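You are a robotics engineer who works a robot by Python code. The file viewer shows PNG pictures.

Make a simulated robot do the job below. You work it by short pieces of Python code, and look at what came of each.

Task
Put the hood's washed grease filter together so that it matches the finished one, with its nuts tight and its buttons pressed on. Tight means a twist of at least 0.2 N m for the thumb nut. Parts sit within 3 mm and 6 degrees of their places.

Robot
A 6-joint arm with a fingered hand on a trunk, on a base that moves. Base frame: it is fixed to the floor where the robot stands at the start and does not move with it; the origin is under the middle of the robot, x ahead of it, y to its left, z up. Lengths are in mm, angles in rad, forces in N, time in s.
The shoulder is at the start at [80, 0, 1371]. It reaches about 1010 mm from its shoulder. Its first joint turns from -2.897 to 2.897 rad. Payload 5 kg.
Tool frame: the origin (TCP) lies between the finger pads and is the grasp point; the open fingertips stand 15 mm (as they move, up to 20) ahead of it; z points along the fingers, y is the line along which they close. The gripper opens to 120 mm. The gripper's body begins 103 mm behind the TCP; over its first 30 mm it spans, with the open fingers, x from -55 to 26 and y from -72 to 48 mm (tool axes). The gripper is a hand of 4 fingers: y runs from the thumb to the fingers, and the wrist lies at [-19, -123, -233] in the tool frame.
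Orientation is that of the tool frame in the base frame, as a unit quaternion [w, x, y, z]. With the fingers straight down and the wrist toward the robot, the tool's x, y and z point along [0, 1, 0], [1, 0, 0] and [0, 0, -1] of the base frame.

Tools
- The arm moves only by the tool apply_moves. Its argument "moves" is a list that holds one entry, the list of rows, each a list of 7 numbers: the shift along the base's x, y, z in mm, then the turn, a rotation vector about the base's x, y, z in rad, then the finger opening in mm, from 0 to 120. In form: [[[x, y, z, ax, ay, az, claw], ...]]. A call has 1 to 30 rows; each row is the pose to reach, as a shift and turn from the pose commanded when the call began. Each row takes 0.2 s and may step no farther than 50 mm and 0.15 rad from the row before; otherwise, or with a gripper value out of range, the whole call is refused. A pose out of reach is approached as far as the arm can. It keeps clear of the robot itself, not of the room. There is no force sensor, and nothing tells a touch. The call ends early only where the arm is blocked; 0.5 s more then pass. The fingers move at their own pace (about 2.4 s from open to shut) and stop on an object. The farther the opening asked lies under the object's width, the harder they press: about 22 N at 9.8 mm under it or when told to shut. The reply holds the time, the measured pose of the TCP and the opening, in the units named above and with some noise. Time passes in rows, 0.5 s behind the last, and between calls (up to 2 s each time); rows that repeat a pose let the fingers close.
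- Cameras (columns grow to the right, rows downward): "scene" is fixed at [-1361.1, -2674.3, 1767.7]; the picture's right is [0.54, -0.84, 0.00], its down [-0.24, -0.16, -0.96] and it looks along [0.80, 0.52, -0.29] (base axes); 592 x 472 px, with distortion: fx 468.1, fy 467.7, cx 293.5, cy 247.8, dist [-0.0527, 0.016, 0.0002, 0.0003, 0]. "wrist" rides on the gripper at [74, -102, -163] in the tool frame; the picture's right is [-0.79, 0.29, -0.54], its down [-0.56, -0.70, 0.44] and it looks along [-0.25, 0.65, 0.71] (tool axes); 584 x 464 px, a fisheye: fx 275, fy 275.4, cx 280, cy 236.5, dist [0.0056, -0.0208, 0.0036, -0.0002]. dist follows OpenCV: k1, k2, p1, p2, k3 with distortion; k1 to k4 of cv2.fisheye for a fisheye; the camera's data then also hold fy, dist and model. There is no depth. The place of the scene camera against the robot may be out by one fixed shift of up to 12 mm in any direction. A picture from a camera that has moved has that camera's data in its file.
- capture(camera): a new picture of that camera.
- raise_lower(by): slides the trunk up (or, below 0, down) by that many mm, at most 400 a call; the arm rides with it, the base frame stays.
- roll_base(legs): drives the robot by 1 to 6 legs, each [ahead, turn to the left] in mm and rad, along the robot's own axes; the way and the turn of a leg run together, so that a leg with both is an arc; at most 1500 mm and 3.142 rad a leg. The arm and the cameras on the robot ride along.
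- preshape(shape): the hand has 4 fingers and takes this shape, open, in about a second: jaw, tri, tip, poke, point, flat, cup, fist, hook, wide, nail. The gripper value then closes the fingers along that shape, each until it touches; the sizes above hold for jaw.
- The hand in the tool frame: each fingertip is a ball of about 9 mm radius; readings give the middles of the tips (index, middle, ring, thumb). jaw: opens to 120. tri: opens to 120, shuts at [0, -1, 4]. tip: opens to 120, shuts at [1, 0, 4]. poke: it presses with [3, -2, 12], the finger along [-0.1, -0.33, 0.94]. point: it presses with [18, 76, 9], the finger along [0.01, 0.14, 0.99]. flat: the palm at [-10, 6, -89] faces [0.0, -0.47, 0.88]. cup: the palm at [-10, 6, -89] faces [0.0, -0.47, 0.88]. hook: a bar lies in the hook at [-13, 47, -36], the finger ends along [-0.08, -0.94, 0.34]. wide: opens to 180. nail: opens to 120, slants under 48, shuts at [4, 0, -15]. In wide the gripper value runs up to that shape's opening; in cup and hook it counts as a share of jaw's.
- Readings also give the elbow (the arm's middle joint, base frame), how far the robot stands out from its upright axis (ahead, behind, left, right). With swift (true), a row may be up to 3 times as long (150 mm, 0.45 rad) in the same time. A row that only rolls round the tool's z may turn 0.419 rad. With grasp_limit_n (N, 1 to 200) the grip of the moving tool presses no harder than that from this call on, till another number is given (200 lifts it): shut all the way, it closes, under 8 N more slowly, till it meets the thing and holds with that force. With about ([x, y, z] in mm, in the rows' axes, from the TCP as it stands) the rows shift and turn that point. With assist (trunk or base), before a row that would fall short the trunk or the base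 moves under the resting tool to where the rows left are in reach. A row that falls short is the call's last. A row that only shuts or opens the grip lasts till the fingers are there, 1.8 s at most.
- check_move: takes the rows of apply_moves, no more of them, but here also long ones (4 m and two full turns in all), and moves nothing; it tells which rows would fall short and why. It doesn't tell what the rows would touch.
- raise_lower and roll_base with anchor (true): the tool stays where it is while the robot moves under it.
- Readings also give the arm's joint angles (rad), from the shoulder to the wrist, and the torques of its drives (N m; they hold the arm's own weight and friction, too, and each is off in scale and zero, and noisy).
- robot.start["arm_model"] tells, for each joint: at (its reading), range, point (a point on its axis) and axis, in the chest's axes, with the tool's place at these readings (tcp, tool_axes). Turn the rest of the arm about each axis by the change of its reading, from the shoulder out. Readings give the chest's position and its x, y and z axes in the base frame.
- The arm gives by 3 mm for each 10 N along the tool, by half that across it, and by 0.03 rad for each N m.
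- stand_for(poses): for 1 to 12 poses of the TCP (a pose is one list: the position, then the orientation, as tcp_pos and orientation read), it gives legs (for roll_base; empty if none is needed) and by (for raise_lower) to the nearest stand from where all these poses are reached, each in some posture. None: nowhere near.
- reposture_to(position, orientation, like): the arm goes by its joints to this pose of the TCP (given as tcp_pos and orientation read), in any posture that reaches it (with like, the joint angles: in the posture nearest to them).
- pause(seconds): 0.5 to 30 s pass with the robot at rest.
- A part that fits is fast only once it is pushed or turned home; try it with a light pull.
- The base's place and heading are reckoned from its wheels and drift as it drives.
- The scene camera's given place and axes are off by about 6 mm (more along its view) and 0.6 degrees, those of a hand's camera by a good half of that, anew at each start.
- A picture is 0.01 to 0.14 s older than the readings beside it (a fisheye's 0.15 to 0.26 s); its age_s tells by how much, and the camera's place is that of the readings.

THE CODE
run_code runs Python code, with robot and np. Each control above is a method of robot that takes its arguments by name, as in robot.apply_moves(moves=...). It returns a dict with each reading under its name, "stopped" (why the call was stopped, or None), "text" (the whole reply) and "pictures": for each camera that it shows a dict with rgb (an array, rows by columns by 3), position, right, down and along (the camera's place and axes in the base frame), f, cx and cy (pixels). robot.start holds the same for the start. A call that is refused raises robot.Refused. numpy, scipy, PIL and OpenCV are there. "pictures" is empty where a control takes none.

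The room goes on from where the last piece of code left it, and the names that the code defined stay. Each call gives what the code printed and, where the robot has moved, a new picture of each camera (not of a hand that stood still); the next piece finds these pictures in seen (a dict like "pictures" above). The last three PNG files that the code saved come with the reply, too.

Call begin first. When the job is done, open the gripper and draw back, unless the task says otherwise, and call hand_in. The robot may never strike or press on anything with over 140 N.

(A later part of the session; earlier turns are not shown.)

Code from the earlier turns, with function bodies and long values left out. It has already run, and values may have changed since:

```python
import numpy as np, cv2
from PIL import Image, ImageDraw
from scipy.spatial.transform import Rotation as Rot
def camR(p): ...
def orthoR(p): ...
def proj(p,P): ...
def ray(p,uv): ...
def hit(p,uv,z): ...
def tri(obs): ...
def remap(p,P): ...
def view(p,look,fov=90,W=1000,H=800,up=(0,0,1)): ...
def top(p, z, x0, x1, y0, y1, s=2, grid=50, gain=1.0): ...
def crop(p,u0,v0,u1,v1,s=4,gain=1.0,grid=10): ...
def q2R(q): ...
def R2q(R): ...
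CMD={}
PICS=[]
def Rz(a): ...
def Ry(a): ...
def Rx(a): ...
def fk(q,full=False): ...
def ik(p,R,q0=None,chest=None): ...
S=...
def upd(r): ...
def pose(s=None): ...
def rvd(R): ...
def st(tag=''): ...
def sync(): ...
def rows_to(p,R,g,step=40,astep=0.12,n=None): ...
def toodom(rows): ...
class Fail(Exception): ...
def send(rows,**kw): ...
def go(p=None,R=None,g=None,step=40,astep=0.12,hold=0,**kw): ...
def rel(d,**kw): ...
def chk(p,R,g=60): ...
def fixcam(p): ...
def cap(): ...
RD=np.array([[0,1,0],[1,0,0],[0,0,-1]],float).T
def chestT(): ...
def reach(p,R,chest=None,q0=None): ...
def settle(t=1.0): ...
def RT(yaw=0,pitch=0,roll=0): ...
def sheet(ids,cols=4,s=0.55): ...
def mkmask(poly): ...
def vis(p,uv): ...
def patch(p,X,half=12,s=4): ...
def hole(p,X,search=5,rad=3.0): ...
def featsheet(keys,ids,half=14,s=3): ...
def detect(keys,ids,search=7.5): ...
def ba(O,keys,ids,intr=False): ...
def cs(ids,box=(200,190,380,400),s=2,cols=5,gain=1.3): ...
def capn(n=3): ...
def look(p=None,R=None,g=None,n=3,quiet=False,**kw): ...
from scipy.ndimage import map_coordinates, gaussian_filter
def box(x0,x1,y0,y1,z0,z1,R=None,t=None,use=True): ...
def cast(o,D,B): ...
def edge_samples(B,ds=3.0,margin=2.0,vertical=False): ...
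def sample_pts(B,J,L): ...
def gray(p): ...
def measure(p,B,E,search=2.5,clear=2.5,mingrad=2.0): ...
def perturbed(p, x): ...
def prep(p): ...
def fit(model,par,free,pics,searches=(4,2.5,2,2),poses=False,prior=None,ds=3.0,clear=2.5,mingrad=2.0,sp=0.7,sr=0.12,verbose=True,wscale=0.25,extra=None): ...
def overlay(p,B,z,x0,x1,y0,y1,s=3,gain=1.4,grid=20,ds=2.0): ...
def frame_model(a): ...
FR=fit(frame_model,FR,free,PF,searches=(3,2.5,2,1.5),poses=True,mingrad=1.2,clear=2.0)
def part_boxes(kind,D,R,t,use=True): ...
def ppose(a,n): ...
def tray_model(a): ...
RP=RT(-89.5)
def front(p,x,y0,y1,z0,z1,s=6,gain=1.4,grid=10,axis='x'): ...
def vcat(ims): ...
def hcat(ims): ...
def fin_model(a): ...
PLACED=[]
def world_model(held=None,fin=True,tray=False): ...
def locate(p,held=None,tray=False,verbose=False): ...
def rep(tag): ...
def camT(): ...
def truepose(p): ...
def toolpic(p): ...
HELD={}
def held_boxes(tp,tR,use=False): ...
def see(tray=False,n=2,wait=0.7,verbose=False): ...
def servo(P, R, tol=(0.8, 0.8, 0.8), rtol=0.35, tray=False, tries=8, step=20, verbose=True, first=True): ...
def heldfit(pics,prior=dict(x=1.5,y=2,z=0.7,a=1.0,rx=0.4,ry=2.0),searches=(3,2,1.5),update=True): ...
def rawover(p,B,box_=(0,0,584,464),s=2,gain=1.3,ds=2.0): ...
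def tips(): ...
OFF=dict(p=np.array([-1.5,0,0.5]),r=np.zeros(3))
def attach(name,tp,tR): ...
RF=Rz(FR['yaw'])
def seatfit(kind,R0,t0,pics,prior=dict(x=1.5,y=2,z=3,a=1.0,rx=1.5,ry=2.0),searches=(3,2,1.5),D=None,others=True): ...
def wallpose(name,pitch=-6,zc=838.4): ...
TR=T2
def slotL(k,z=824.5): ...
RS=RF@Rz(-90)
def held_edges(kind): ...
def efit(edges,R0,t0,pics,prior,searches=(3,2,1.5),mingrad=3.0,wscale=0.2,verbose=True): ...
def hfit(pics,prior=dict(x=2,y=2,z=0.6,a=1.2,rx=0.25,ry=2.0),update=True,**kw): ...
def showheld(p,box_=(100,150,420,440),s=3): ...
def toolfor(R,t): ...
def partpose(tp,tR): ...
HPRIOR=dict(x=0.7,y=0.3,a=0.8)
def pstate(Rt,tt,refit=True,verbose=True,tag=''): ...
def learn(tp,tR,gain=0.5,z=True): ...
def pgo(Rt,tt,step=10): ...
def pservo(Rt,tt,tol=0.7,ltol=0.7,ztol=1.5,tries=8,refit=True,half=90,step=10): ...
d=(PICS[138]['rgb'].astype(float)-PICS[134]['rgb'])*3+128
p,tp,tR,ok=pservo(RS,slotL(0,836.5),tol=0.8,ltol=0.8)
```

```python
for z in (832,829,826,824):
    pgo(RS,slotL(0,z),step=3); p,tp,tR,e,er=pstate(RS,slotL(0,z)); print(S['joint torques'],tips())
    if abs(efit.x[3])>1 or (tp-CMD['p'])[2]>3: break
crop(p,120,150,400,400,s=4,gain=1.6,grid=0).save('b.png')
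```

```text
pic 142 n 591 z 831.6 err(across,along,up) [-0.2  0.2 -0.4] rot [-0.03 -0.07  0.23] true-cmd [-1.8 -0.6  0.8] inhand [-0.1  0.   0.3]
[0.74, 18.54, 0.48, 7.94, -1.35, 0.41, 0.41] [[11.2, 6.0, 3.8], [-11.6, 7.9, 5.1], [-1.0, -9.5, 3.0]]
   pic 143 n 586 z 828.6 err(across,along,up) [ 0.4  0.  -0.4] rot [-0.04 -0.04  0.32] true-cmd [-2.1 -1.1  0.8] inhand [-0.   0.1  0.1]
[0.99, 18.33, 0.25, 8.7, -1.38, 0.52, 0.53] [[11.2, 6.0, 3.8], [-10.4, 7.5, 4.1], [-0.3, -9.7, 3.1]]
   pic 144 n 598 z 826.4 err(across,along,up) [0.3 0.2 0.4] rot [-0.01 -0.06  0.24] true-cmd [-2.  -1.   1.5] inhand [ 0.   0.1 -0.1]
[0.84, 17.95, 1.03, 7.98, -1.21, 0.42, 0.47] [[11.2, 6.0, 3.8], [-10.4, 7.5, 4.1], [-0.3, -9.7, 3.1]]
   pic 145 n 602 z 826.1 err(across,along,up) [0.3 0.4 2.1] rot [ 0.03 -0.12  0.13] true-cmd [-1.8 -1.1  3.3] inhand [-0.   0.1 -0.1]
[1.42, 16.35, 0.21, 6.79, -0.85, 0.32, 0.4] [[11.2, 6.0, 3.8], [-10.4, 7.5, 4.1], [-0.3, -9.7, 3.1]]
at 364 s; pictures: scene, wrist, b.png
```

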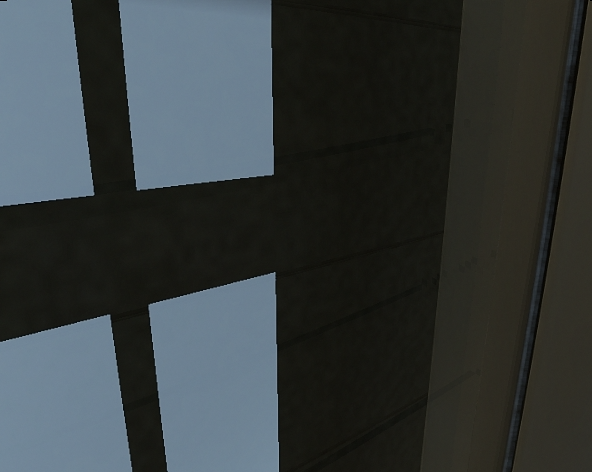

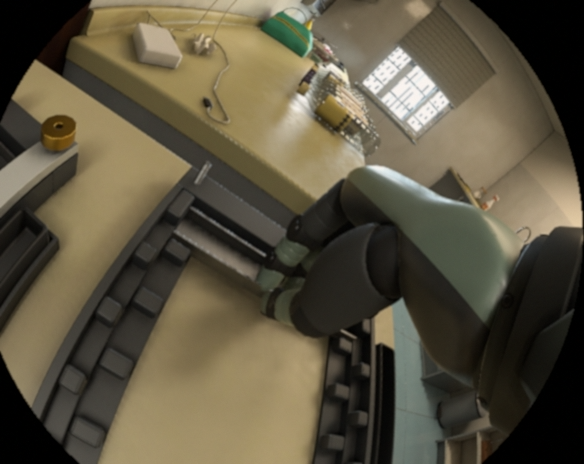

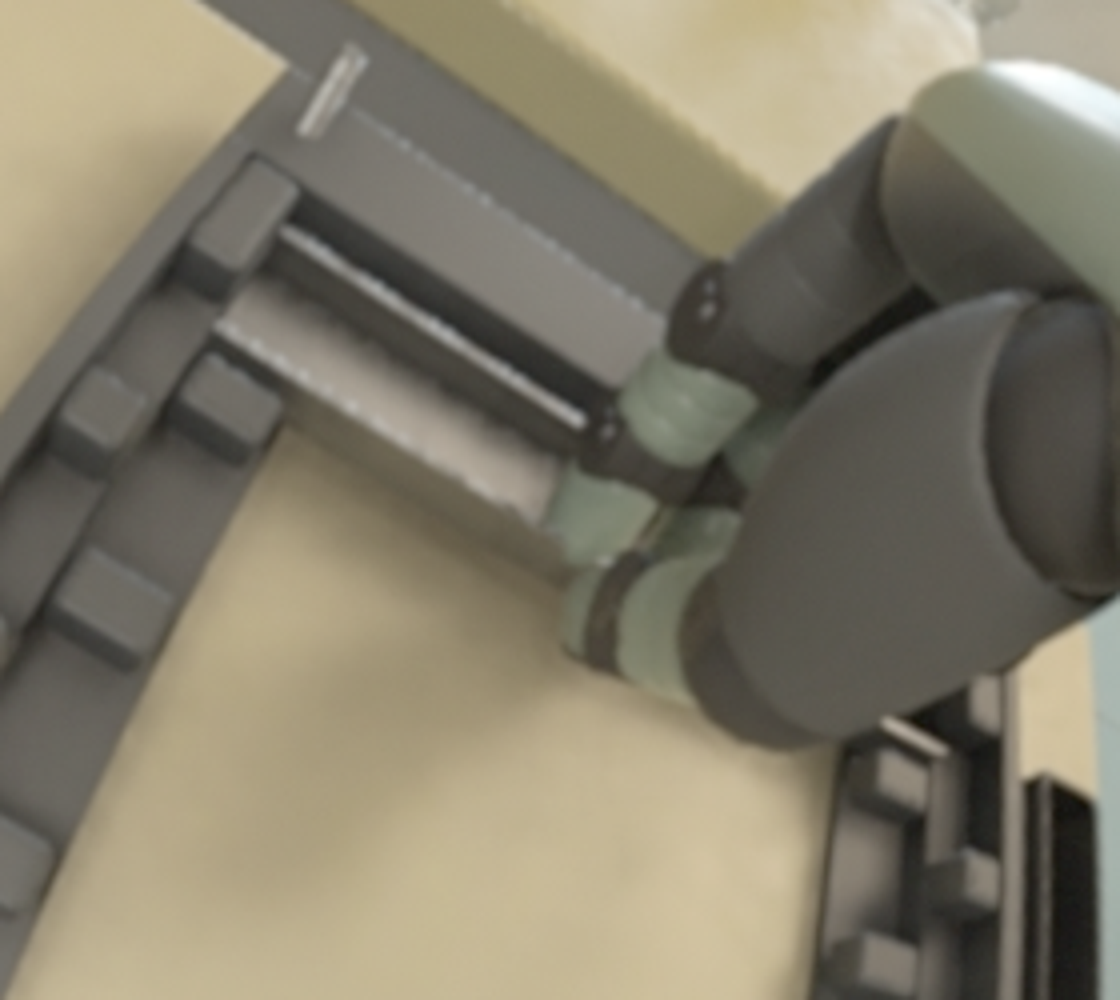

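```python
rel([0,0,2]); go(g=8,hold=2); HELD.clear(); print(tips())
rel([0,0,14],step=5); rel([0,0,40],step=20)
PLACED.append(('L',RS,slotL(0,826)))
pa,_,_=see()
Rq,tq=efit(held_edges('L'),RS,slotL(0,826),[pa],dict(x=1,y=1,z=0.5,a=1))
crop(pa,120,150,400,400,s=4,gain=1.6,grid=0).save('b.png')
HELD.update(kind='L',R=wallpose('L3')[1].T@ppose(TR,'L3')[0],t=np.array([0,15,15.]))
P,R=toolfor(RF@Rz(90),slotL(5,826)); HELD.clear()
c=chestT()
for cz in (1433,1470,1500,1530): print(cz,reach(P,R,chest=(np.array([c[0][0],c[0][1],cz]),c[1])),reach(P+[0,0,50],R,chest=(np.array([c[0][0],c[0][1],cz]),c[1])))
```

```text
[[12.0, 11.9, 5.4], [-11.2, 12.4, 4.2], [-0.1, -13.0, 2.6]]
  efit x=-0.0(0.5) y=0.4(0.6) z=-0.0(0.5) a=-0.1(0.5) | edges [(54, 0.2), (63, -0.8), (68, 0.2), (10, 0.1), (5, 0.8), None, (4, 0.7)]
1433 {'q': array([ 0.95,  0.88,  0.  ,  0.03,  0.61, -1.65,  3.  ]), 'err': 219.2, 'margin': 0.0, 'elbow': array([ 488.,   -5., 1203.]), 'wrist': array([ 634., -202.,  964.])} {'q': array([ 0.95,  0.94,  0.  ,  0.03,  0.58, -1.76,  3.  ]), 'err': 234.5, 'margin': 0.0, 'elbow': array([ 498.,  -16., 1225.]), 'wrist': array([ 653., -225., 1003.])}
1470 {'q': array([ 0.95,  0.83,  0.  ,  0.03,  0.64, -1.57,  3.  ]), 'err': 208.5, 'margin': 0.0, 'elbow': array([ 482.,    4., 1225.]), 'wrist': array([ 621., -184.,  975.])} {'q': array([ 0.95,  0.89,  0.  ,  0.03,  0.6 , -1.68,  3.  ]), 'err': 223.1, 'margin': 0.0, 'elbow': array([ 491.,   -8., 1245.]), 'wrist': array([ 639., -208., 1011.])}
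1500 {'q': array([ 0.95,  0.8 ,  0.  ,  0.03,  0.66, -1.51,  3.  ]), 'err': 200.4, 'margin': 0.0, 'elbow': array([ 477.,   11., 1243.]), 'wrist': array([ 611., -169.,  985.])} {'q': array([ 0.95,  0.86,  0.  ,  0.03,  0.62, -1.62,  3.  ]), 'err': 214.2, 'margin': 0.0, 'elbow': array([ 485.,   -1., 1263.]), 'wrist': array([ 628., -194., 1019.])}
1530 {'q': array([ 0.94,  0.76,  0.  ,  0.03,  0.68, -1.44,  3.  ]), 'err': 193.2, 'margin': 0.0, 'elbow': array([ 473.,   19., 1262.]), 'wrist': array([ 602., -154.,  997.])} {'q': array([ 0.95,  0.82,  0.  ,  0.03,  0.64, -1.55,  3.  ]), 'err': 205.7, 'margin': 0.0, 'elbow': array([ 480.,    6., 1281.]), 'wrist': array([ 618., -179., 1028.])}
at 368 s; pictures: scene, wrist, b.png
```

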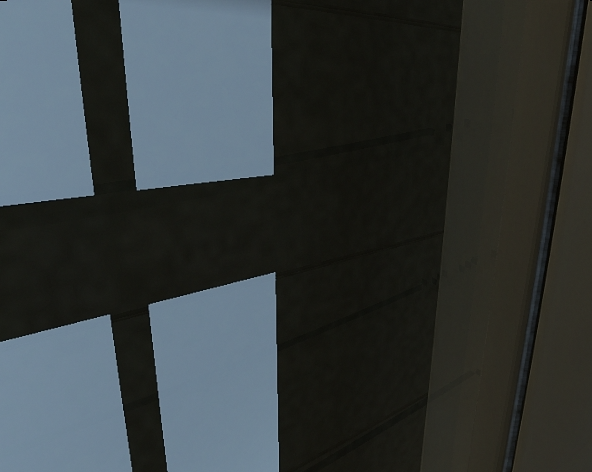

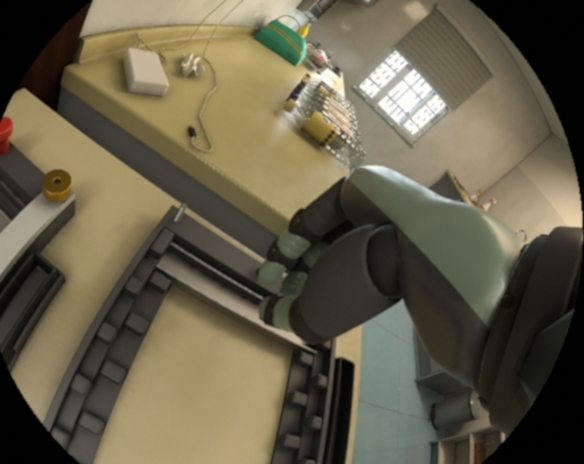

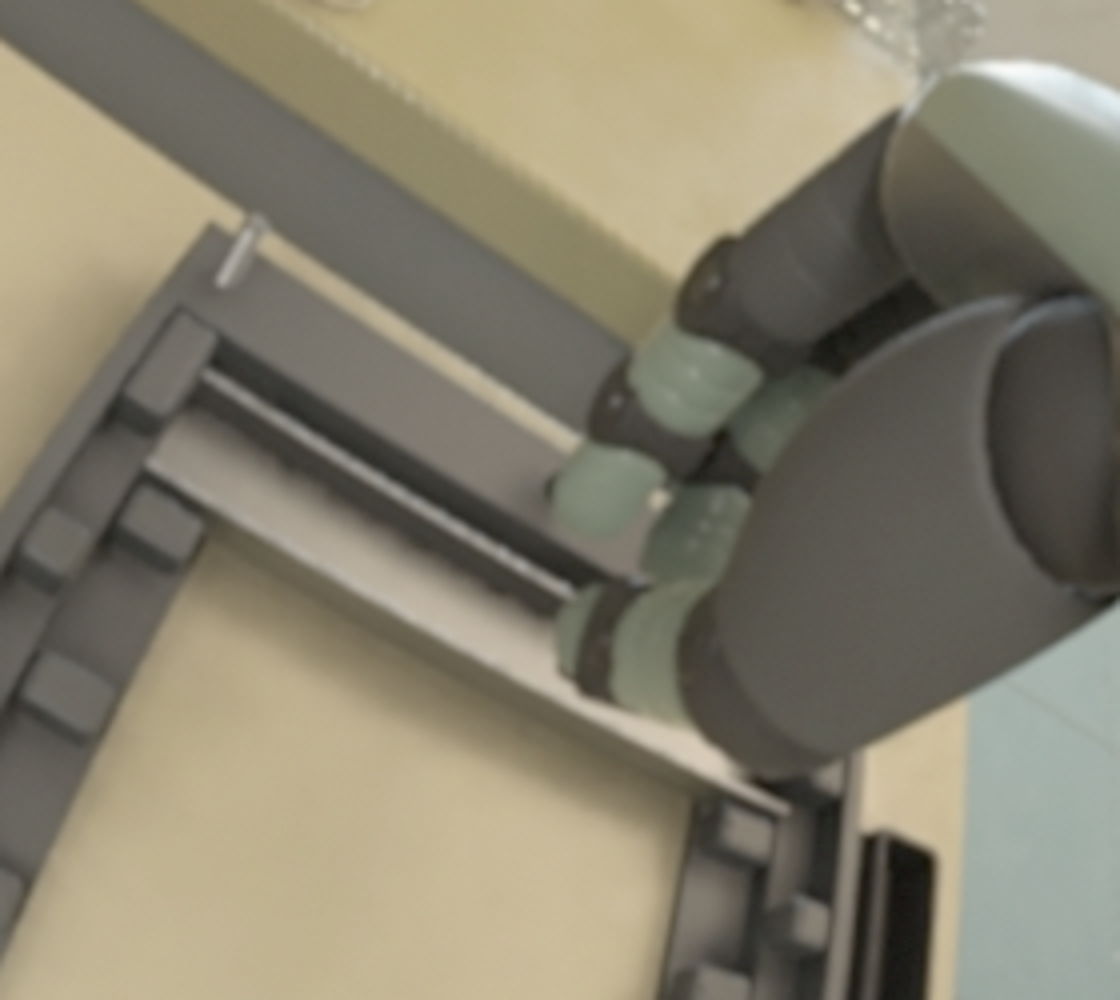

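```python
TR['zt']=827.4; TR['Lh']=12; TR['Uh']=11.8
def wallpose(name,side=-1):
    # side -1: near wall, fingers inside; +1: far wall, thumb inside
    R=RT(TR[name+'a'],-6 if side<0 else 0); Rp,t=ppose(TR,name); w=t+Rp@np.array([14.25*side,0,0])
    P=w-R@np.array([0,-0.7,4.0])
    P[2]=(838.4-(R@np.array([0,10,5.0]))[2]) if side<0 else 839.0+3.3
    return P,R
def to_tray(P,R,z=915):
    go(CMD['p']*[1,1,0]+[0,0,z],step=25)
    if CMD['p'][1]<100: go([780,130,z],Rz(-45)@R if abs(rvd(CMD['R']@RD.T)[2])>60 else R)
    go([P[0],P[1],z],R)
def touchdown(P,R,tol=(1.0,1.2,1.5)):
    p,tp,tR=servo(P+[0,0,2.5],R,tol=tol,rtol=0.6,tray=True,step=10)
    z0=CMD['p'][2]+(P[2]-tp[2])-1.6
    go([CMD['p'][0],CMD['p'][1],z0]); p,tp,tR=see(True); print('  down',(tp-P).round(1),(tp-CMD['p']).round(1),tips(),S['joint torques'])
    return p,tp,tR
go(g=9,hold=1)
P,R=wallpose('L3',1); to_tray(P,R)
p,tp,tR=servo(P+[0,0,18],R,tol=(1.2,1.5,1.5),rtol=0.6,tray=True)
p,tp,tR=touchdown(P,R)
crop(p,150,190,380,380,s=5,gain=1.3,grid=0).save('a.png')
```

```text
servo pic 147 n 4020 err [-0.3  0.  -0.6] [0.08 0.48 0.08]
  servo pic 148 n 4201 err [ 0.1 -0.1  0.2] [-0.24  0.03  0.11]
  down [1.  0.2 0.8] [-1.1 -0.6  3.4] [[11.2, 14.4, 4.9], [-11.0, 13.0, 5.0], [0.0, -14.6, 5.0]] [0.75, 14.25, 0.81, 6.6, 0.22, 0.66, 0.44]
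at 378 s; pictures: scene, wrist, a.png
```

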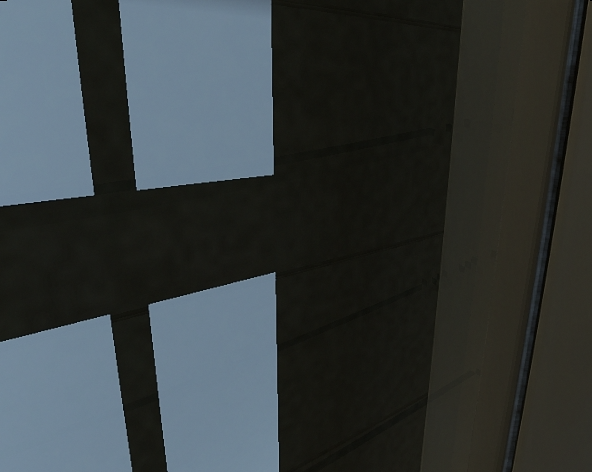

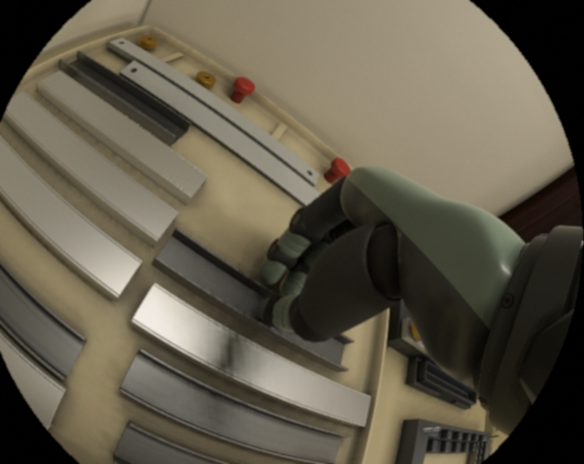

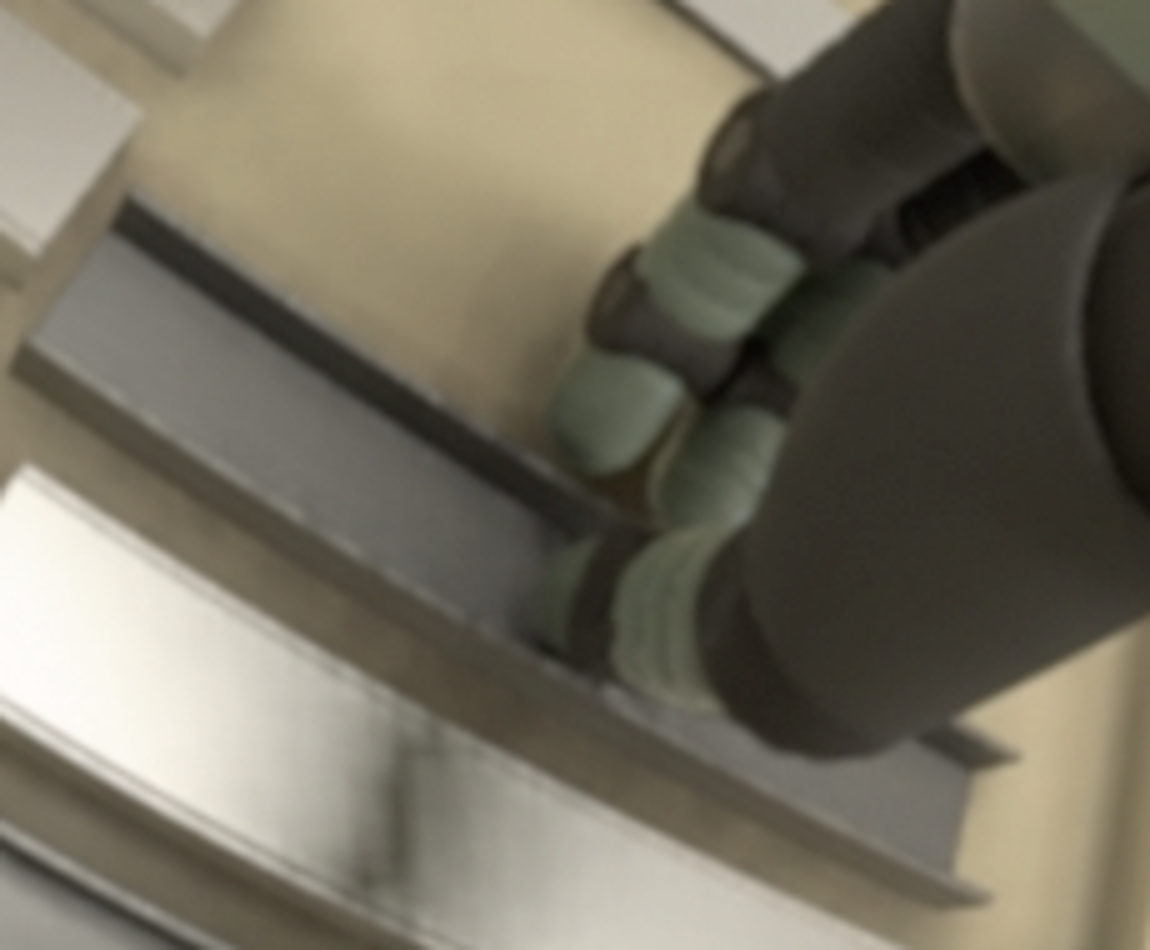

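```python
rel([0,0,1.5]); go(g=0,hold=3,grasp_limit_n=15)
p,tp,tR=see(True); print(tp,tp-CMD['p'],S['finger_gap'],tips())
attach('L3',tp,tR); hfit([p],prior=dict(x=3,y=2,a=2))
rel([0,0,7],step=3); p1,tp1,tR1=see(True); print(tp1,S['finger_gap'],tips()); hfit([p1],update=False,prior=dict(x=2,y=2,z=1,a=1.2,rx=0.25,ry=5.0))
rel([25,0,20],step=8); p2,_,_=see(True); hfit([p2],update=False,prior=dict(x=2,y=2,z=1,a=1.2,rx=0.25,ry=5.0))
vcat([hcat([showheld(q,(140,210,370,400),s=3) for q in (p,p1)]),showheld(p2,(140,210,370,400),s=3)]).save('a.png')
```

```text
[874.592 304.381 842.695] [-2.479  0.052  1.514] 0.0 [[11.9, 9.0, 4.3], [-11.0, 6.9, 5.4], [0.6, -8.1, 3.6]]
  efit x=0.2(0.2) y=0.2(0.5) a=0.2(0.2) | edges [(63, 0.2), (70, -0.5), (56, 0.3), (11, -0.6), (5, -0.0), (5, 0.8), (4, -0.0)]
[875.289 303.758 848.554] 0.0 [[11.9, 9.0, 4.3], [-11.0, 6.9, 5.4], [0.6, -8.1, 3.6]]
  efit x=0.2(0.7) y=0.4(0.4) z=-0.1(0.9) a=-0.8(0.3) rx=0.0(0.2) ry=1.2(1.8) | edges [(6, 0.3), (72, 0.0), (57, 0.0), (10, -0.0), (5, 0.1), (5, 0.7), (4, -0.1)]
  efit x=-0.1(0.6) y=0.3(0.8) z=-0.1(0.9) a=-1.0(0.2) rx=0.0(0.2) ry=1.4(2.0) | edges [(16, 0.1), (59, 0.0), (56, -0.0), (8, -0.2), (2, 0.1), (5, 1.1), (4, 0.2)]
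at 385 s; pictures: scene, wrist, a.png
```

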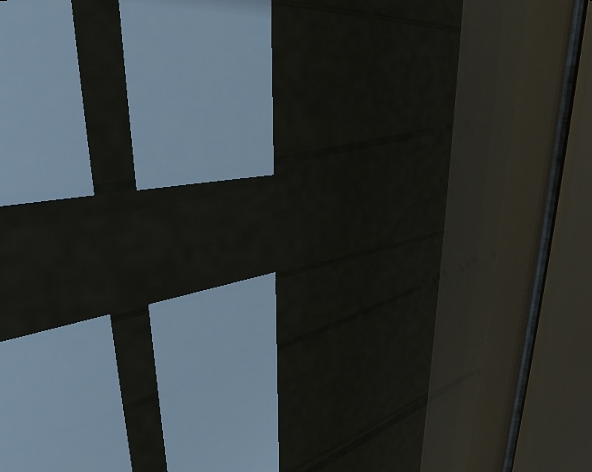

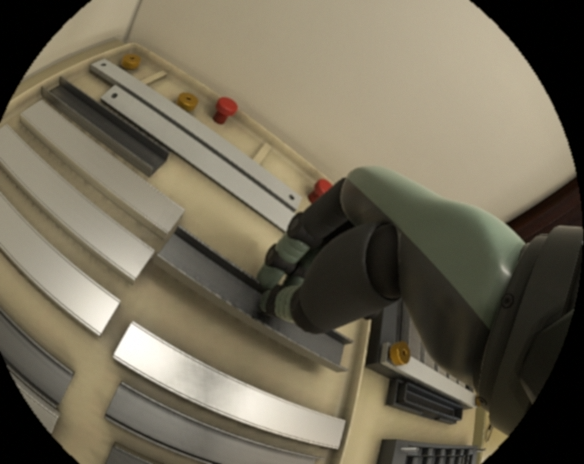

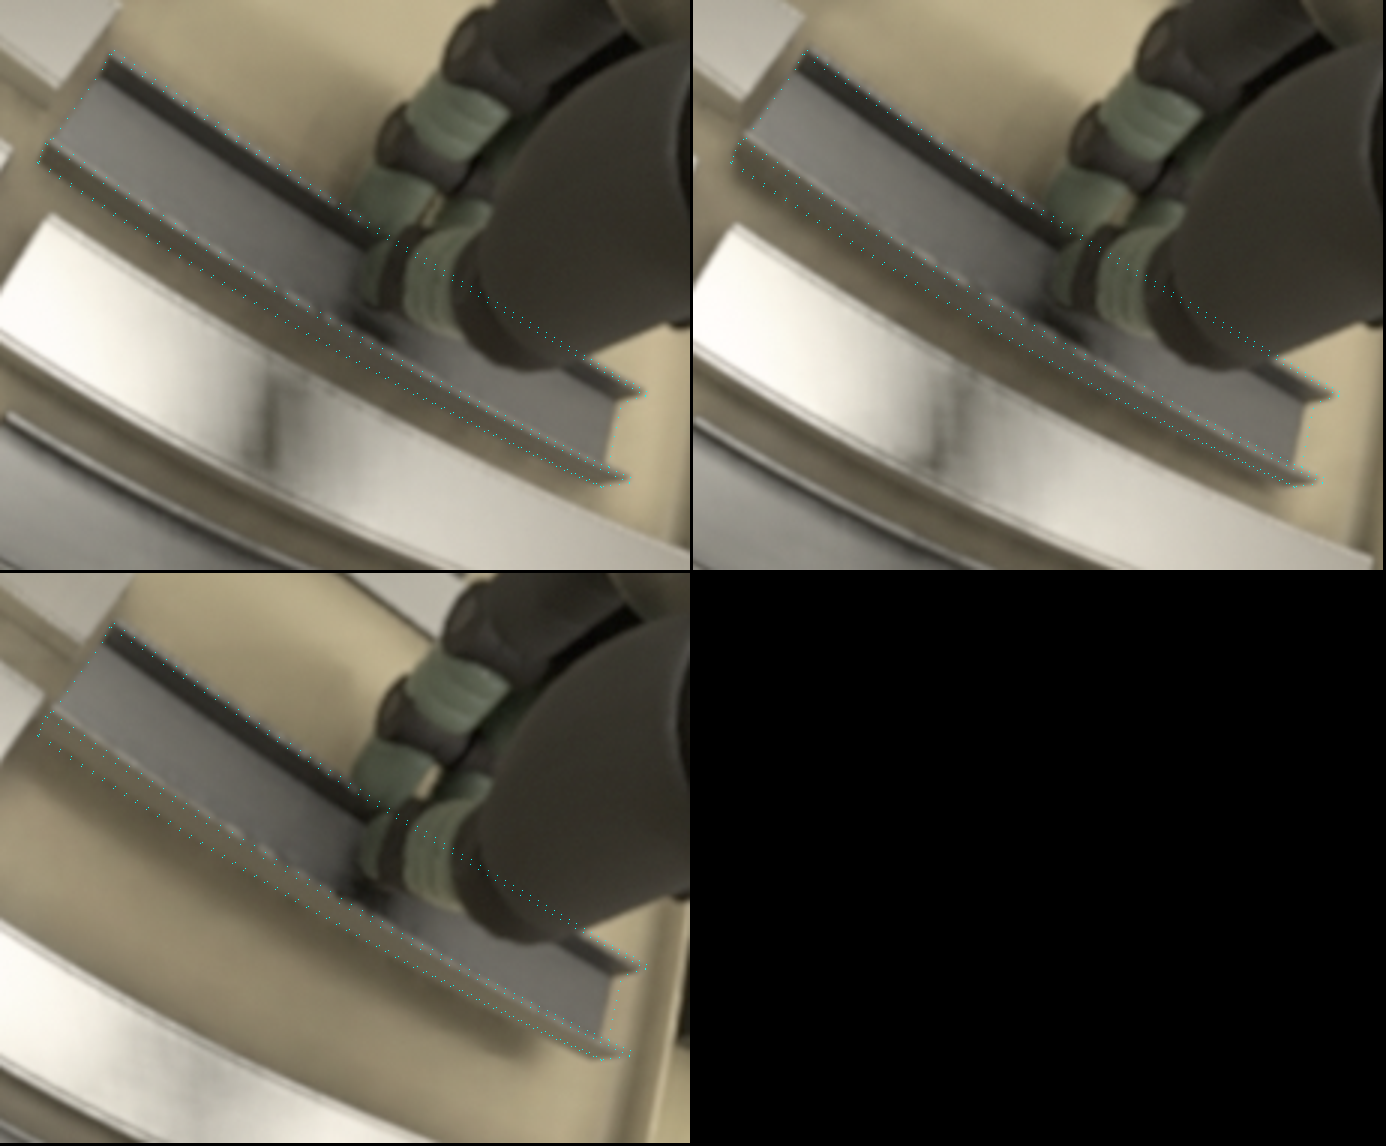

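```python
src=open('/workdir/h8.py').read()
src=src.replace("((w-th,l,3),(w-th,l,h-2),None,0.5)]","((w-th,l,3),(w-th,l,h-2),None,0.5),((-8,-l,th),(w-3,-l,th),None,0.7)]")
open('/workdir/h8.py','w').write(src); exec(src)
hfit([p1,p2])
def to_frame(Rt,tt):
    P,R=toolfor(Rt,tt)
    go(CMD['p']*[1,1,0]+[0,0,915],step=15)
    go([800,150,915],Rz(45)@R,step=30,astep=0.1)
    go(P*[1,1,0]+[0,0,915],R,step=30,astep=0.1)
to_frame(RS,slotL(3))
pgo(RS,slotL(3,865),step=20); q1,_,_=see(); hfit([q1])
pgo(RS,slotL(5,865),step=20)
p,tp,tR,ok=pservo(RS,slotL(5,848),tol=1.0,ltol=0.7)
rawover(p,frame_model(FR)+held_boxes(tp,tR),(120,170,400,420),s=4,gain=1.6).save('a.png')
```

```text
efit x=0.1(0.4) y=0.5(0.4) z=-0.3(0.5) a=-1.0(0.2) rx=0.1(0.2) ry=0.9(1.1) | edges [(21, 0.1), (131, -0.1), (112, 0.1), (20, -0.2), (7, -0.1), (10, 0.9), (8, -0.2), (25, 1.3)]
  efit x=-0.8(0.4) y=-0.5(0.4) z=-0.1(0.5) a=0.3(0.3) rx=-0.0(0.2) ry=-1.2(1.6) | edges [(52, -0.1), (66, 0.8), (57, 0.8), (11, -0.0), (3, -0.8), (5, 1.2), (3, 0.0), (13, -0.0)]
   pic 154 n 992 z 848.2 err(across,along,up) [-0.2 -0.1  0.2] rot [0.21 0.37 0.06] true-cmd [-2.3 -1.   1. ] inhand [-0.3  0.1 -0.1]
at 395 s; pictures: scene, wrist, a.png
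```

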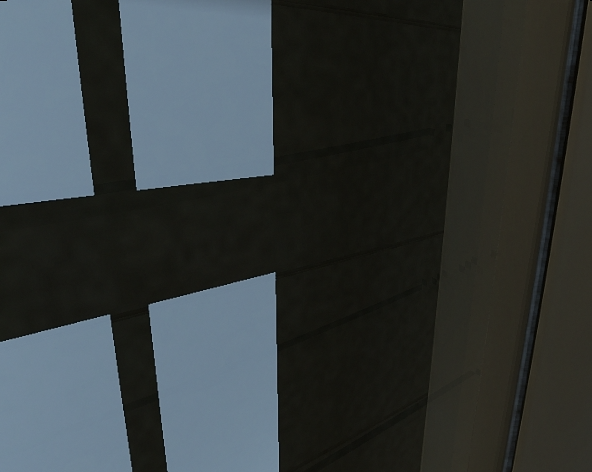

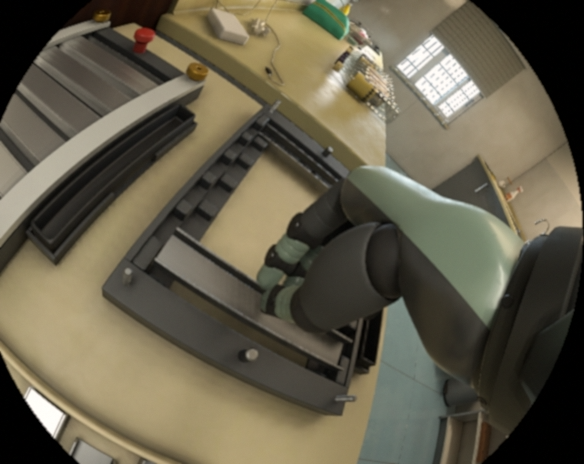

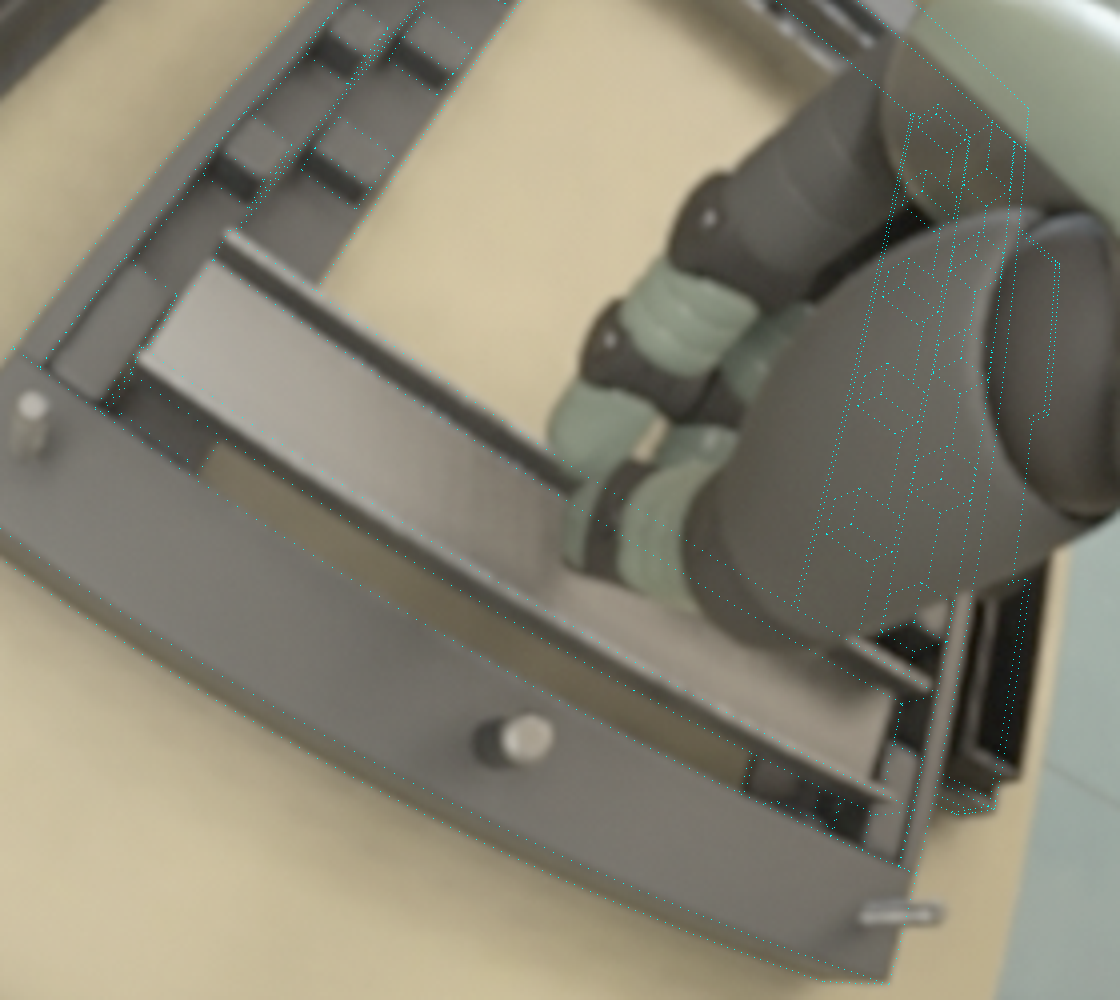

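```python
_gray0=gray
def gray_lin(p):
    if 'glin' not in p: p['glin']=gaussian_filter(((p['rgb']/255.)**2.2).mean(-1)*400,0.5)
    return p['glin']
for nm,gf in (('gamma',_gray0),('lin',gray_lin)):
    gray=gf; print(nm)
    for q in (PICS[150],p1,p2,q1,p): hfit([q],update=False,prior=dict(x=2,y=2,a=1.2),mingrad=2)
gray=_gray0
# edge profile across the side bar's outer edge: is it symmetric in gamma or in linear values?
q=PICS[46]; X=np.array([[FR['x']+xx,0,844.3] for xx in np.arange(-30,30,0.5)]); 
s=np.arange(-5,5.01,0.5); prof=[]
for d in s:
    Pw=(np.array([[xx,160+d,22] for xx in np.arange(20,70,0.5)])@RF.T)+[FR['x'],FR['y'],FR['z']]
    uv=proj(q,Pw); prof.append(map_coordinates(q['rgb'].astype(float).mean(-1),[uv[:,1],uv[:,0]],order=3).mean())
prof=np.array(prof); print(prof.round(0)); print(np.diff(prof).round(1)); print((np.diff((prof/255)**2.2)*400).round(1))
```

```text
gamma
  efit x=1.2(0.2) y=0.2(0.6) a=0.7(0.2) | edges [(67, 0.2), (69, -0.6), (56, 0.3), (11, -0.9), (5, -0.4), (5, 0.6), (4, -0.4), (13, 0.8)]
  efit x=1.4(0.3) y=0.4(0.4) a=-0.2(0.3) | edges [(6, 0.2), (73, -0.3), (57, 0.2), (11, -0.1), (5, -0.0), (5, 0.8), (4, -0.2), (12, 1.3)]
  efit x=1.3(0.2) y=2.7(0.5) a=-0.3(0.2) | edges [(15, 0.0), (63, -0.4), (56, 0.1), (3, 0.7), (5, 0.3), (5, 0.1), (4, 0.5), (13, 0.1)]
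  efit x=0.3(0.2) y=-0.1(0.4) a=0.1(0.3) | edges [(56, -0.1), (68, 0.8), (57, 0.8), (11, 0.0), (4, -0.9), (5, 1.2), (3, 0.0), (13, -0.0)]
  efit x=-0.1(0.3) y=0.2(0.5) a=-0.1(0.3) | edges [(55, -0.3), (65, 0.9), (59, 0.5), (11, 0.1), (4, -1.0), (2, -0.1), (4, 0.0), (9, 1.2)]
lin
  efit x=1.3(0.3) y=0.4(0.5) a=0.7(0.2) | edges [(62, 0.5), (69, -0.5), (50, 0.1), (11, -1.2), (5, -0.4), (5, 0.3), (4, -0.3), (13, 0.5)]
  efit x=1.6(0.3) y=0.5(0.5) a=-0.3(0.3) | edges [(6, 0.4), (70, -0.1), (50, 0.1), (11, -0.4), (5, 0.1), (5, 0.6), (4, 0.0), (13, 1.2)]
  efit x=1.4(0.2) y=2.6(0.6) a=-0.4(0.2) | edges [(14, 0.0), (62, -0.2), (51, 0.0), (3, 1.2), (5, 0.8), (5, 0.2), (4, 1.0), (13, 0.0)]
  efit x=0.2(0.2) y=-0.1(0.5) a=0.1(0.3) | edges [(49, -0.1), (66, 0.6), (58, 0.2), (11, -0.1), (2, -1.1), (1, 1.3), (1, -0.1), (13, 0.8)]
  efit x=-0.3(0.3) y=-0.0(0.5) a=0.4(0.3) | edges [(40, -0.7), (72, 0.2), (58, -0.4), (11, 0.0), (2, -1.1), (1, -0.8), (4, 0.2), (6, 1.2)]
[ 82.  82.  82.  82.  81.  82.  83.  88.  95. 104. 114. 124. 132. 138. 142. 144. 144. 145. 146. 146. 147.]
[-0.2 -0.3 -0.4 -0.3  0.4  1.8  4.2  7.   9.4 10.4  9.9  8.1  5.7  3.5  1.9  0.9  0.6  0.6  0.7  0.7]
[-0.2 -0.2 -0.3 -0.2  0.3  1.6  3.9  7.  10.4 13.  13.7 12.2  9.2  5.9  3.2  1.6  1.   1.   1.2  1.3]
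at 395 s; pictures: none, as the robot has not moved
```

```python
print(tips())
def insertL(k,Rt=None):
    Rt=RS if Rt is None else Rt
    for z in (842,):
        pgo(Rt,slotL(k,z),step=4); p,tp,tR,e,er=pstate(Rt,slotL(k,z))
        if abs(efit.x[3])>1 or (tp-CMD['p'])[2]>OFF['p'][2]+1.8: print('contact high'); return p,False
    p,tp,tR,ok=pservo(Rt,slotL(k,837),tol=0.8,ltol=0.8,step=4)
    if not ok: return p,False
    for z in (833,830,827,825):
        pgo(Rt,slotL(k,z),step=3); p,tp,tR,e,er=pstate(Rt,slotL(k,z))
        if abs(efit.x[3])>1 or (tp-CMD['p'])[2]>OFF['p'][2]+1.8: break
    print(S['joint torques'],tips())
    return p,(z+e[2]<827.6 and abs(er[2])<0.9)
p,ok=insertL(5); print(ok)
crop(p,120,170,400,420,s=4,gain=1.6,grid=0).save('b.png')
```

```text
[[11.2, 7.4, 3.9], [-11.0, 6.9, 5.4], [0.3, -7.8, 2.3]]
   pic 155 n 1001 z 842.8 err(across,along,up) [-0.2  0.1  0.8] rot [ 0.21  0.38 -0.03] true-cmd [-2.1 -1.   1.7] inhand [-0.1  0.  -0.1]
   pic 156 n 986 z 837.9 err(across,along,up) [-0.3  0.2  0.9] rot [0.14 0.38 0.67] true-cmd [-2.  -0.8  1.8] inhand [-0.1 -0.1  0.7]
   pic 157 n 989 z 837.8 err(across,along,up) [-0.4  0.2  0.8] rot [-0.17 -0.02  0.74] true-cmd [-1.7 -0.6  2.2] inhand [-0.2 -0.1  0.5]
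   pic 158 n 972 z 837.5 err(across,along,up) [0.  0.3 0.5] rot [ 0.2  -0.34  0.8 ] true-cmd [-1.7 -0.6  2.4] inhand [ 0.  -0.1  1. ]
   pic 159 n 969 z 837.5 err(across,along,up) [-0.3  0.   0.5] rot [0.07 0.38 1.18] true-cmd [-1.7 -0.6  2.4] inhand [-0.2 -0.1  1.1]
   pic 160 n 957 z 837.2 err(across,along,up) [ 0.2 -0.3  0.2] rot [ 0.09 -0.09  1.25] true-cmd [-2.1 -0.8  2.5] inhand [-0.  -0.   1.3]
   pic 161 n 929 z 837.3 err(across,along,up) [0.1 0.  0.3] rot [ 0.03 -0.13  1.12] true-cmd [-1.9 -0.9  2.7] inhand [-0.  -0.   1.1]
   pic 162 n 925 z 837.5 err(across,along,up) [0.1 0.4 0.5] rot [-0.03 -0.14  1.05] true-cmd [-1.5 -0.9  2.8] inhand [-0.1  0.   1. ]
   pic 163 n 919 z 837.6 err(across,along,up) [-0.   0.1  0.6] rot [ 0.04 -0.14  1.13] true-cmd [-1.6 -0.8  2.9] inhand [ 0. -0.  1.]
  pservo: not within tolerance
False
at 406 s; pictures: scene, wrist, b.png
```

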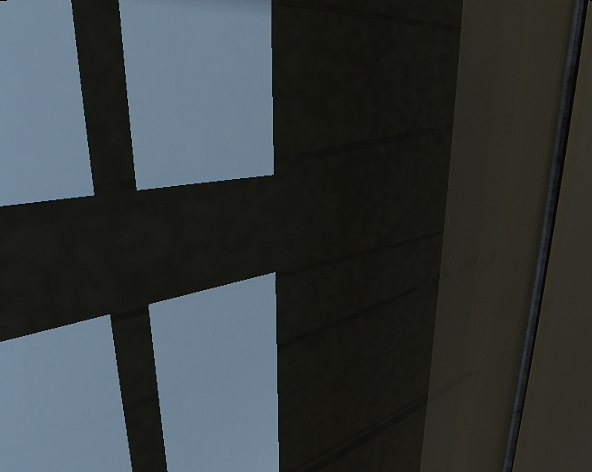

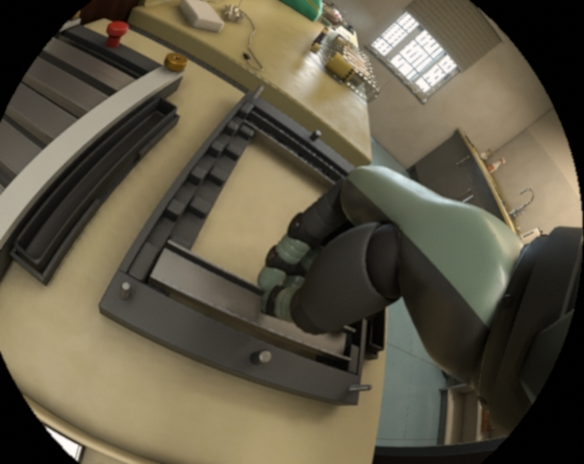

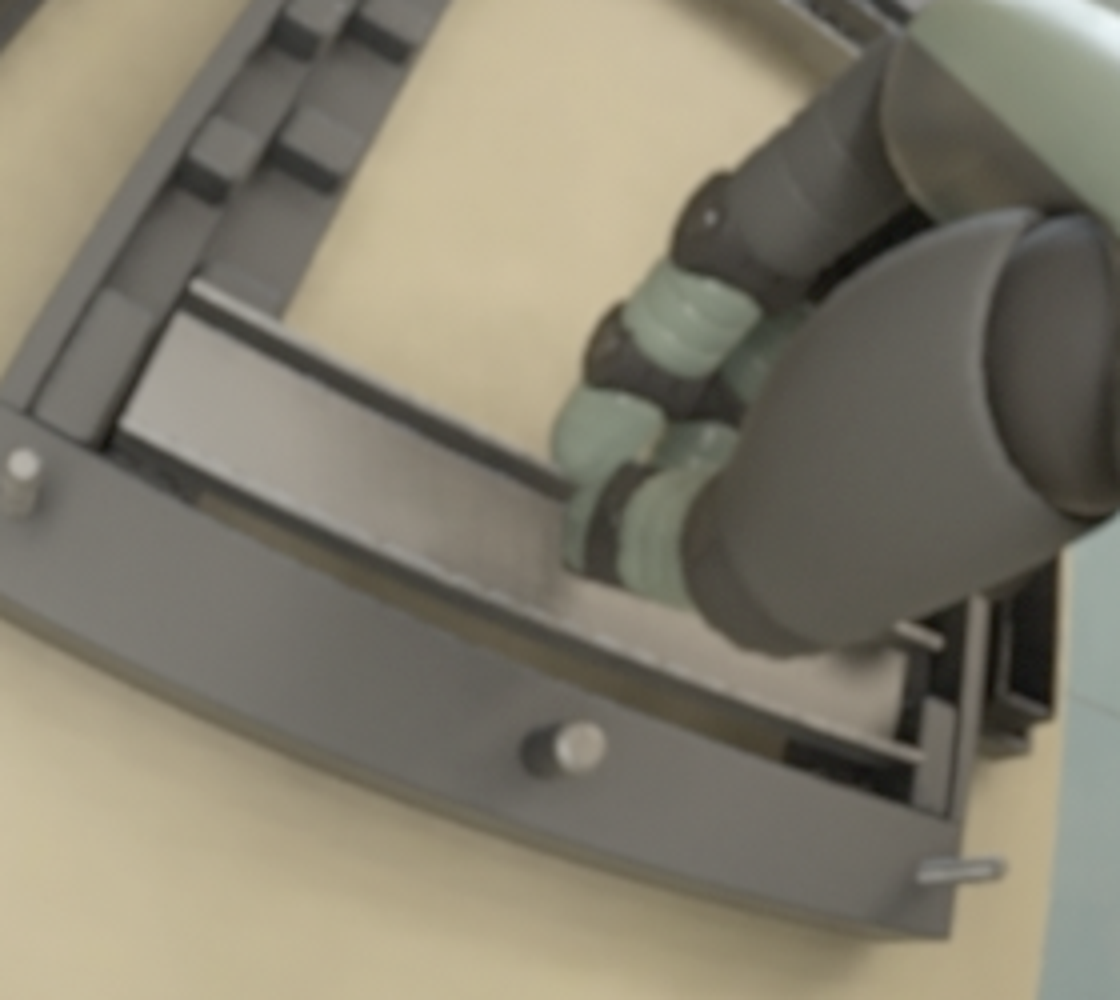

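```python
print(tips(),rvd(CMD['R']@RP.T))
for i in (154,155,156,158,163):
    q=PICS[i]; tp,tR=truepose(q)
    print(i,q['S']['fingertips'][:2],q['S']['joint torques'][4:])
    for rx0 in (-3,0,3):
        Rq,tq=efit(held_edges('L'),RS@Rx(rx0),slotL(5,{154:848,155:843}.get(i,838.5)),[q],dict(x=2,y=2,z=1.5,a=2,rx=4,ry=2),searches=(4,3,2,1.5),verbose=False)
        print('   ',(RS.T@(tq-slotL(5,0))).round(1),rvd(RS.T@Rq).round(1))
vcat([hcat([crop(PICS[i],135,215,215,295,s=6,gain=1.6,grid=0),crop(PICS[i],305,310,385,390,s=6,gain=1.6,grid=0)]) for i in (155,156,163)]).save('a.png')
```

```text
[[10.9, 6.3, 3.1], [-10.3, 7.4, 4.8], [0.3, -7.8, 2.3]] [ 0.071  0.472 -6.062]
154 [[11.2, 7.4, 3.9], [-11.0, 6.9, 5.4]] [-1.13, 0.27, 0.33]
    [ -0.1   0.8 848.8] [-4.8 -2.  -1.7]
    [  0.5   0.1 847. ] [ 2.9 -1.3  1.2]
    [  0.5   0.  847.2] [ 3.2 -1.4  1.3]
155 [[11.2, 7.4, 3.9], [-11.0, 6.9, 5.4]] [-1.17, 0.35, 0.38]
    [  0.3   0.7 842.5] [-1.9 -1.7 -0.6]
    [  0.2   0.5 842.7] [-1.5 -1.6 -0.5]
    [  0.4   0.2 842.1] [ 3.3 -1.2  1.4]
156 [[11.2, 7.4, 3.9], [-11.0, 6.9, 5.4]] [-1.16, 0.22, 0.42]
    [ -0.5   0.4 838.9] [-4.  -1.5 -0.5]
    [ -0.3  -0.1 837.5] [ 1.8 -0.6  1.9]
    [ -2.4  -0.2 838. ] [ 2.8 -0.3 -0.6]
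158 [[12.1, 6.3, 4.3], [-11.0, 6.9, 5.4]] [-1.29, 0.05, 0.49]
    [ -0.2   0.3 838.7] [-3.9 -1.5 -0.4]
    [ -0.   -0.2 837.5] [ 1.8 -0.6  2. ]
    [ -2.5  -0.3 838. ] [ 2.8 -0.3 -0.6]
163 [[10.9, 6.3, 3.1], [-10.3, 7.4, 4.8]] [-1.5, -0.44, 0.46]
    [  0.1  -0.8 838.3] [-3.5 -0.9  0.1]
    [  0.1  -0.9 837.5] [ 1.3 -0.3  1.9]
    [ -2.7  -1.  838.1] [ 2.4 -0.2 -0.9]
at 406 s; pictures: a.png
```

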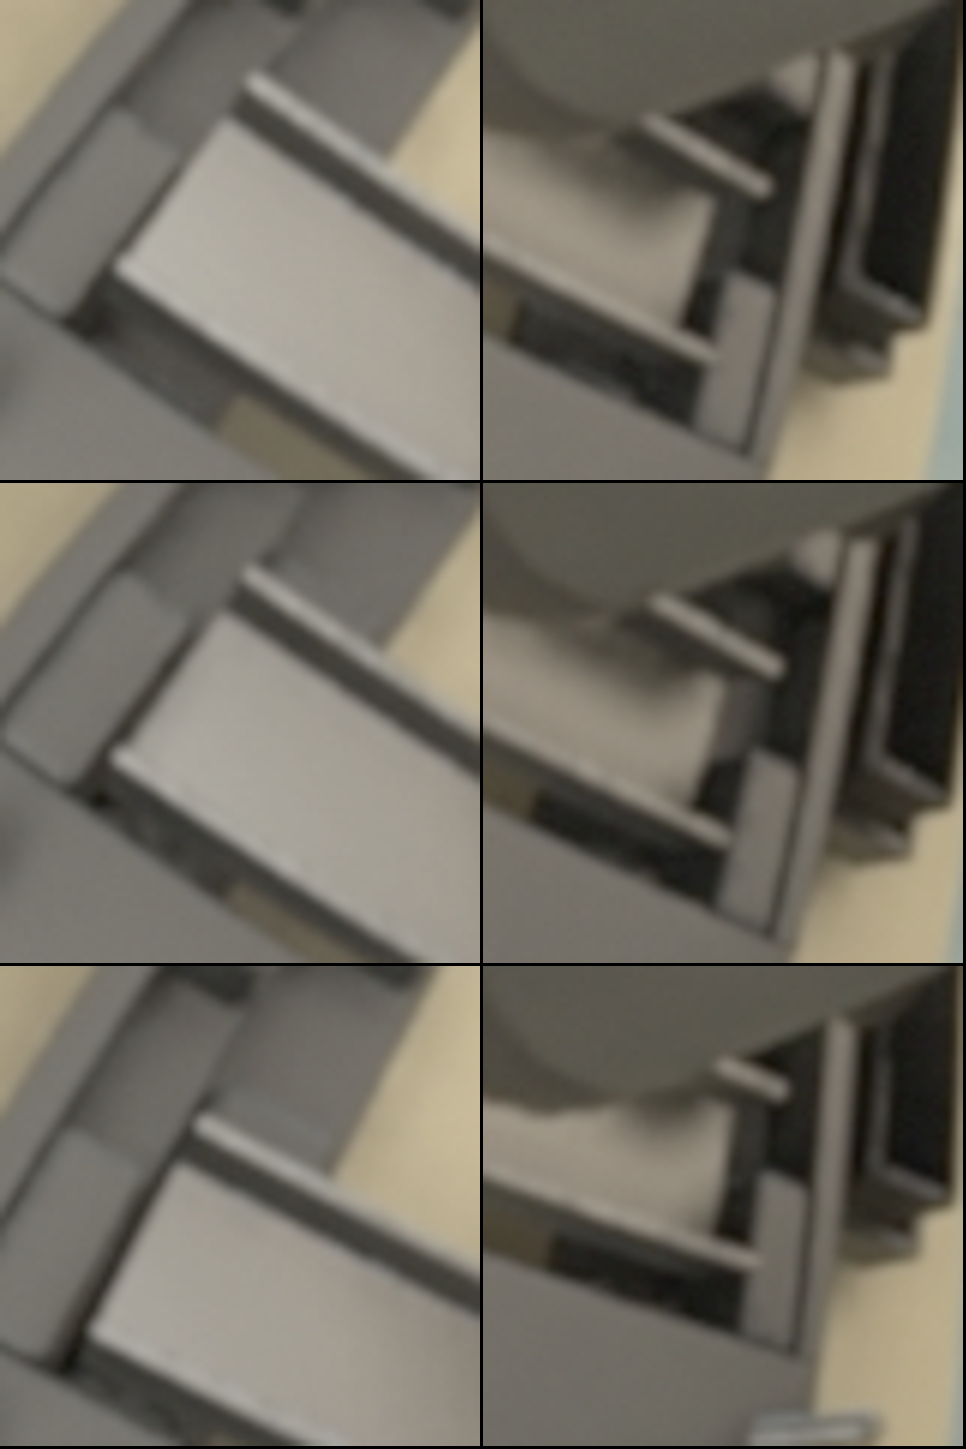

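```python
rel([0,0,0.0]); go(g=7,hold=2); HELD.clear(); pa,_,_=see(); print(tips())
rel([0,0,14],step=5); rel([0,0,30],step=20); pb,_,_=see()
go([700,-40,905],RT(-45)); pc,_,_=see()
go([800,-40,905],RT(0)); pd,_,_=see()
vcat([top(q,837,615,825,0,80,s=5,grid=10,gain=1.5).rotate(-90,expand=True) for q in (pa,pb,pc)]).save('a.png')
```

```text
[[10.6, 11.9, 5.2], [-11.7, 12.9, 6.2], [-0.4, -13.3, 3.0]]
at 416 s; pictures: scene, wrist, a.png
```

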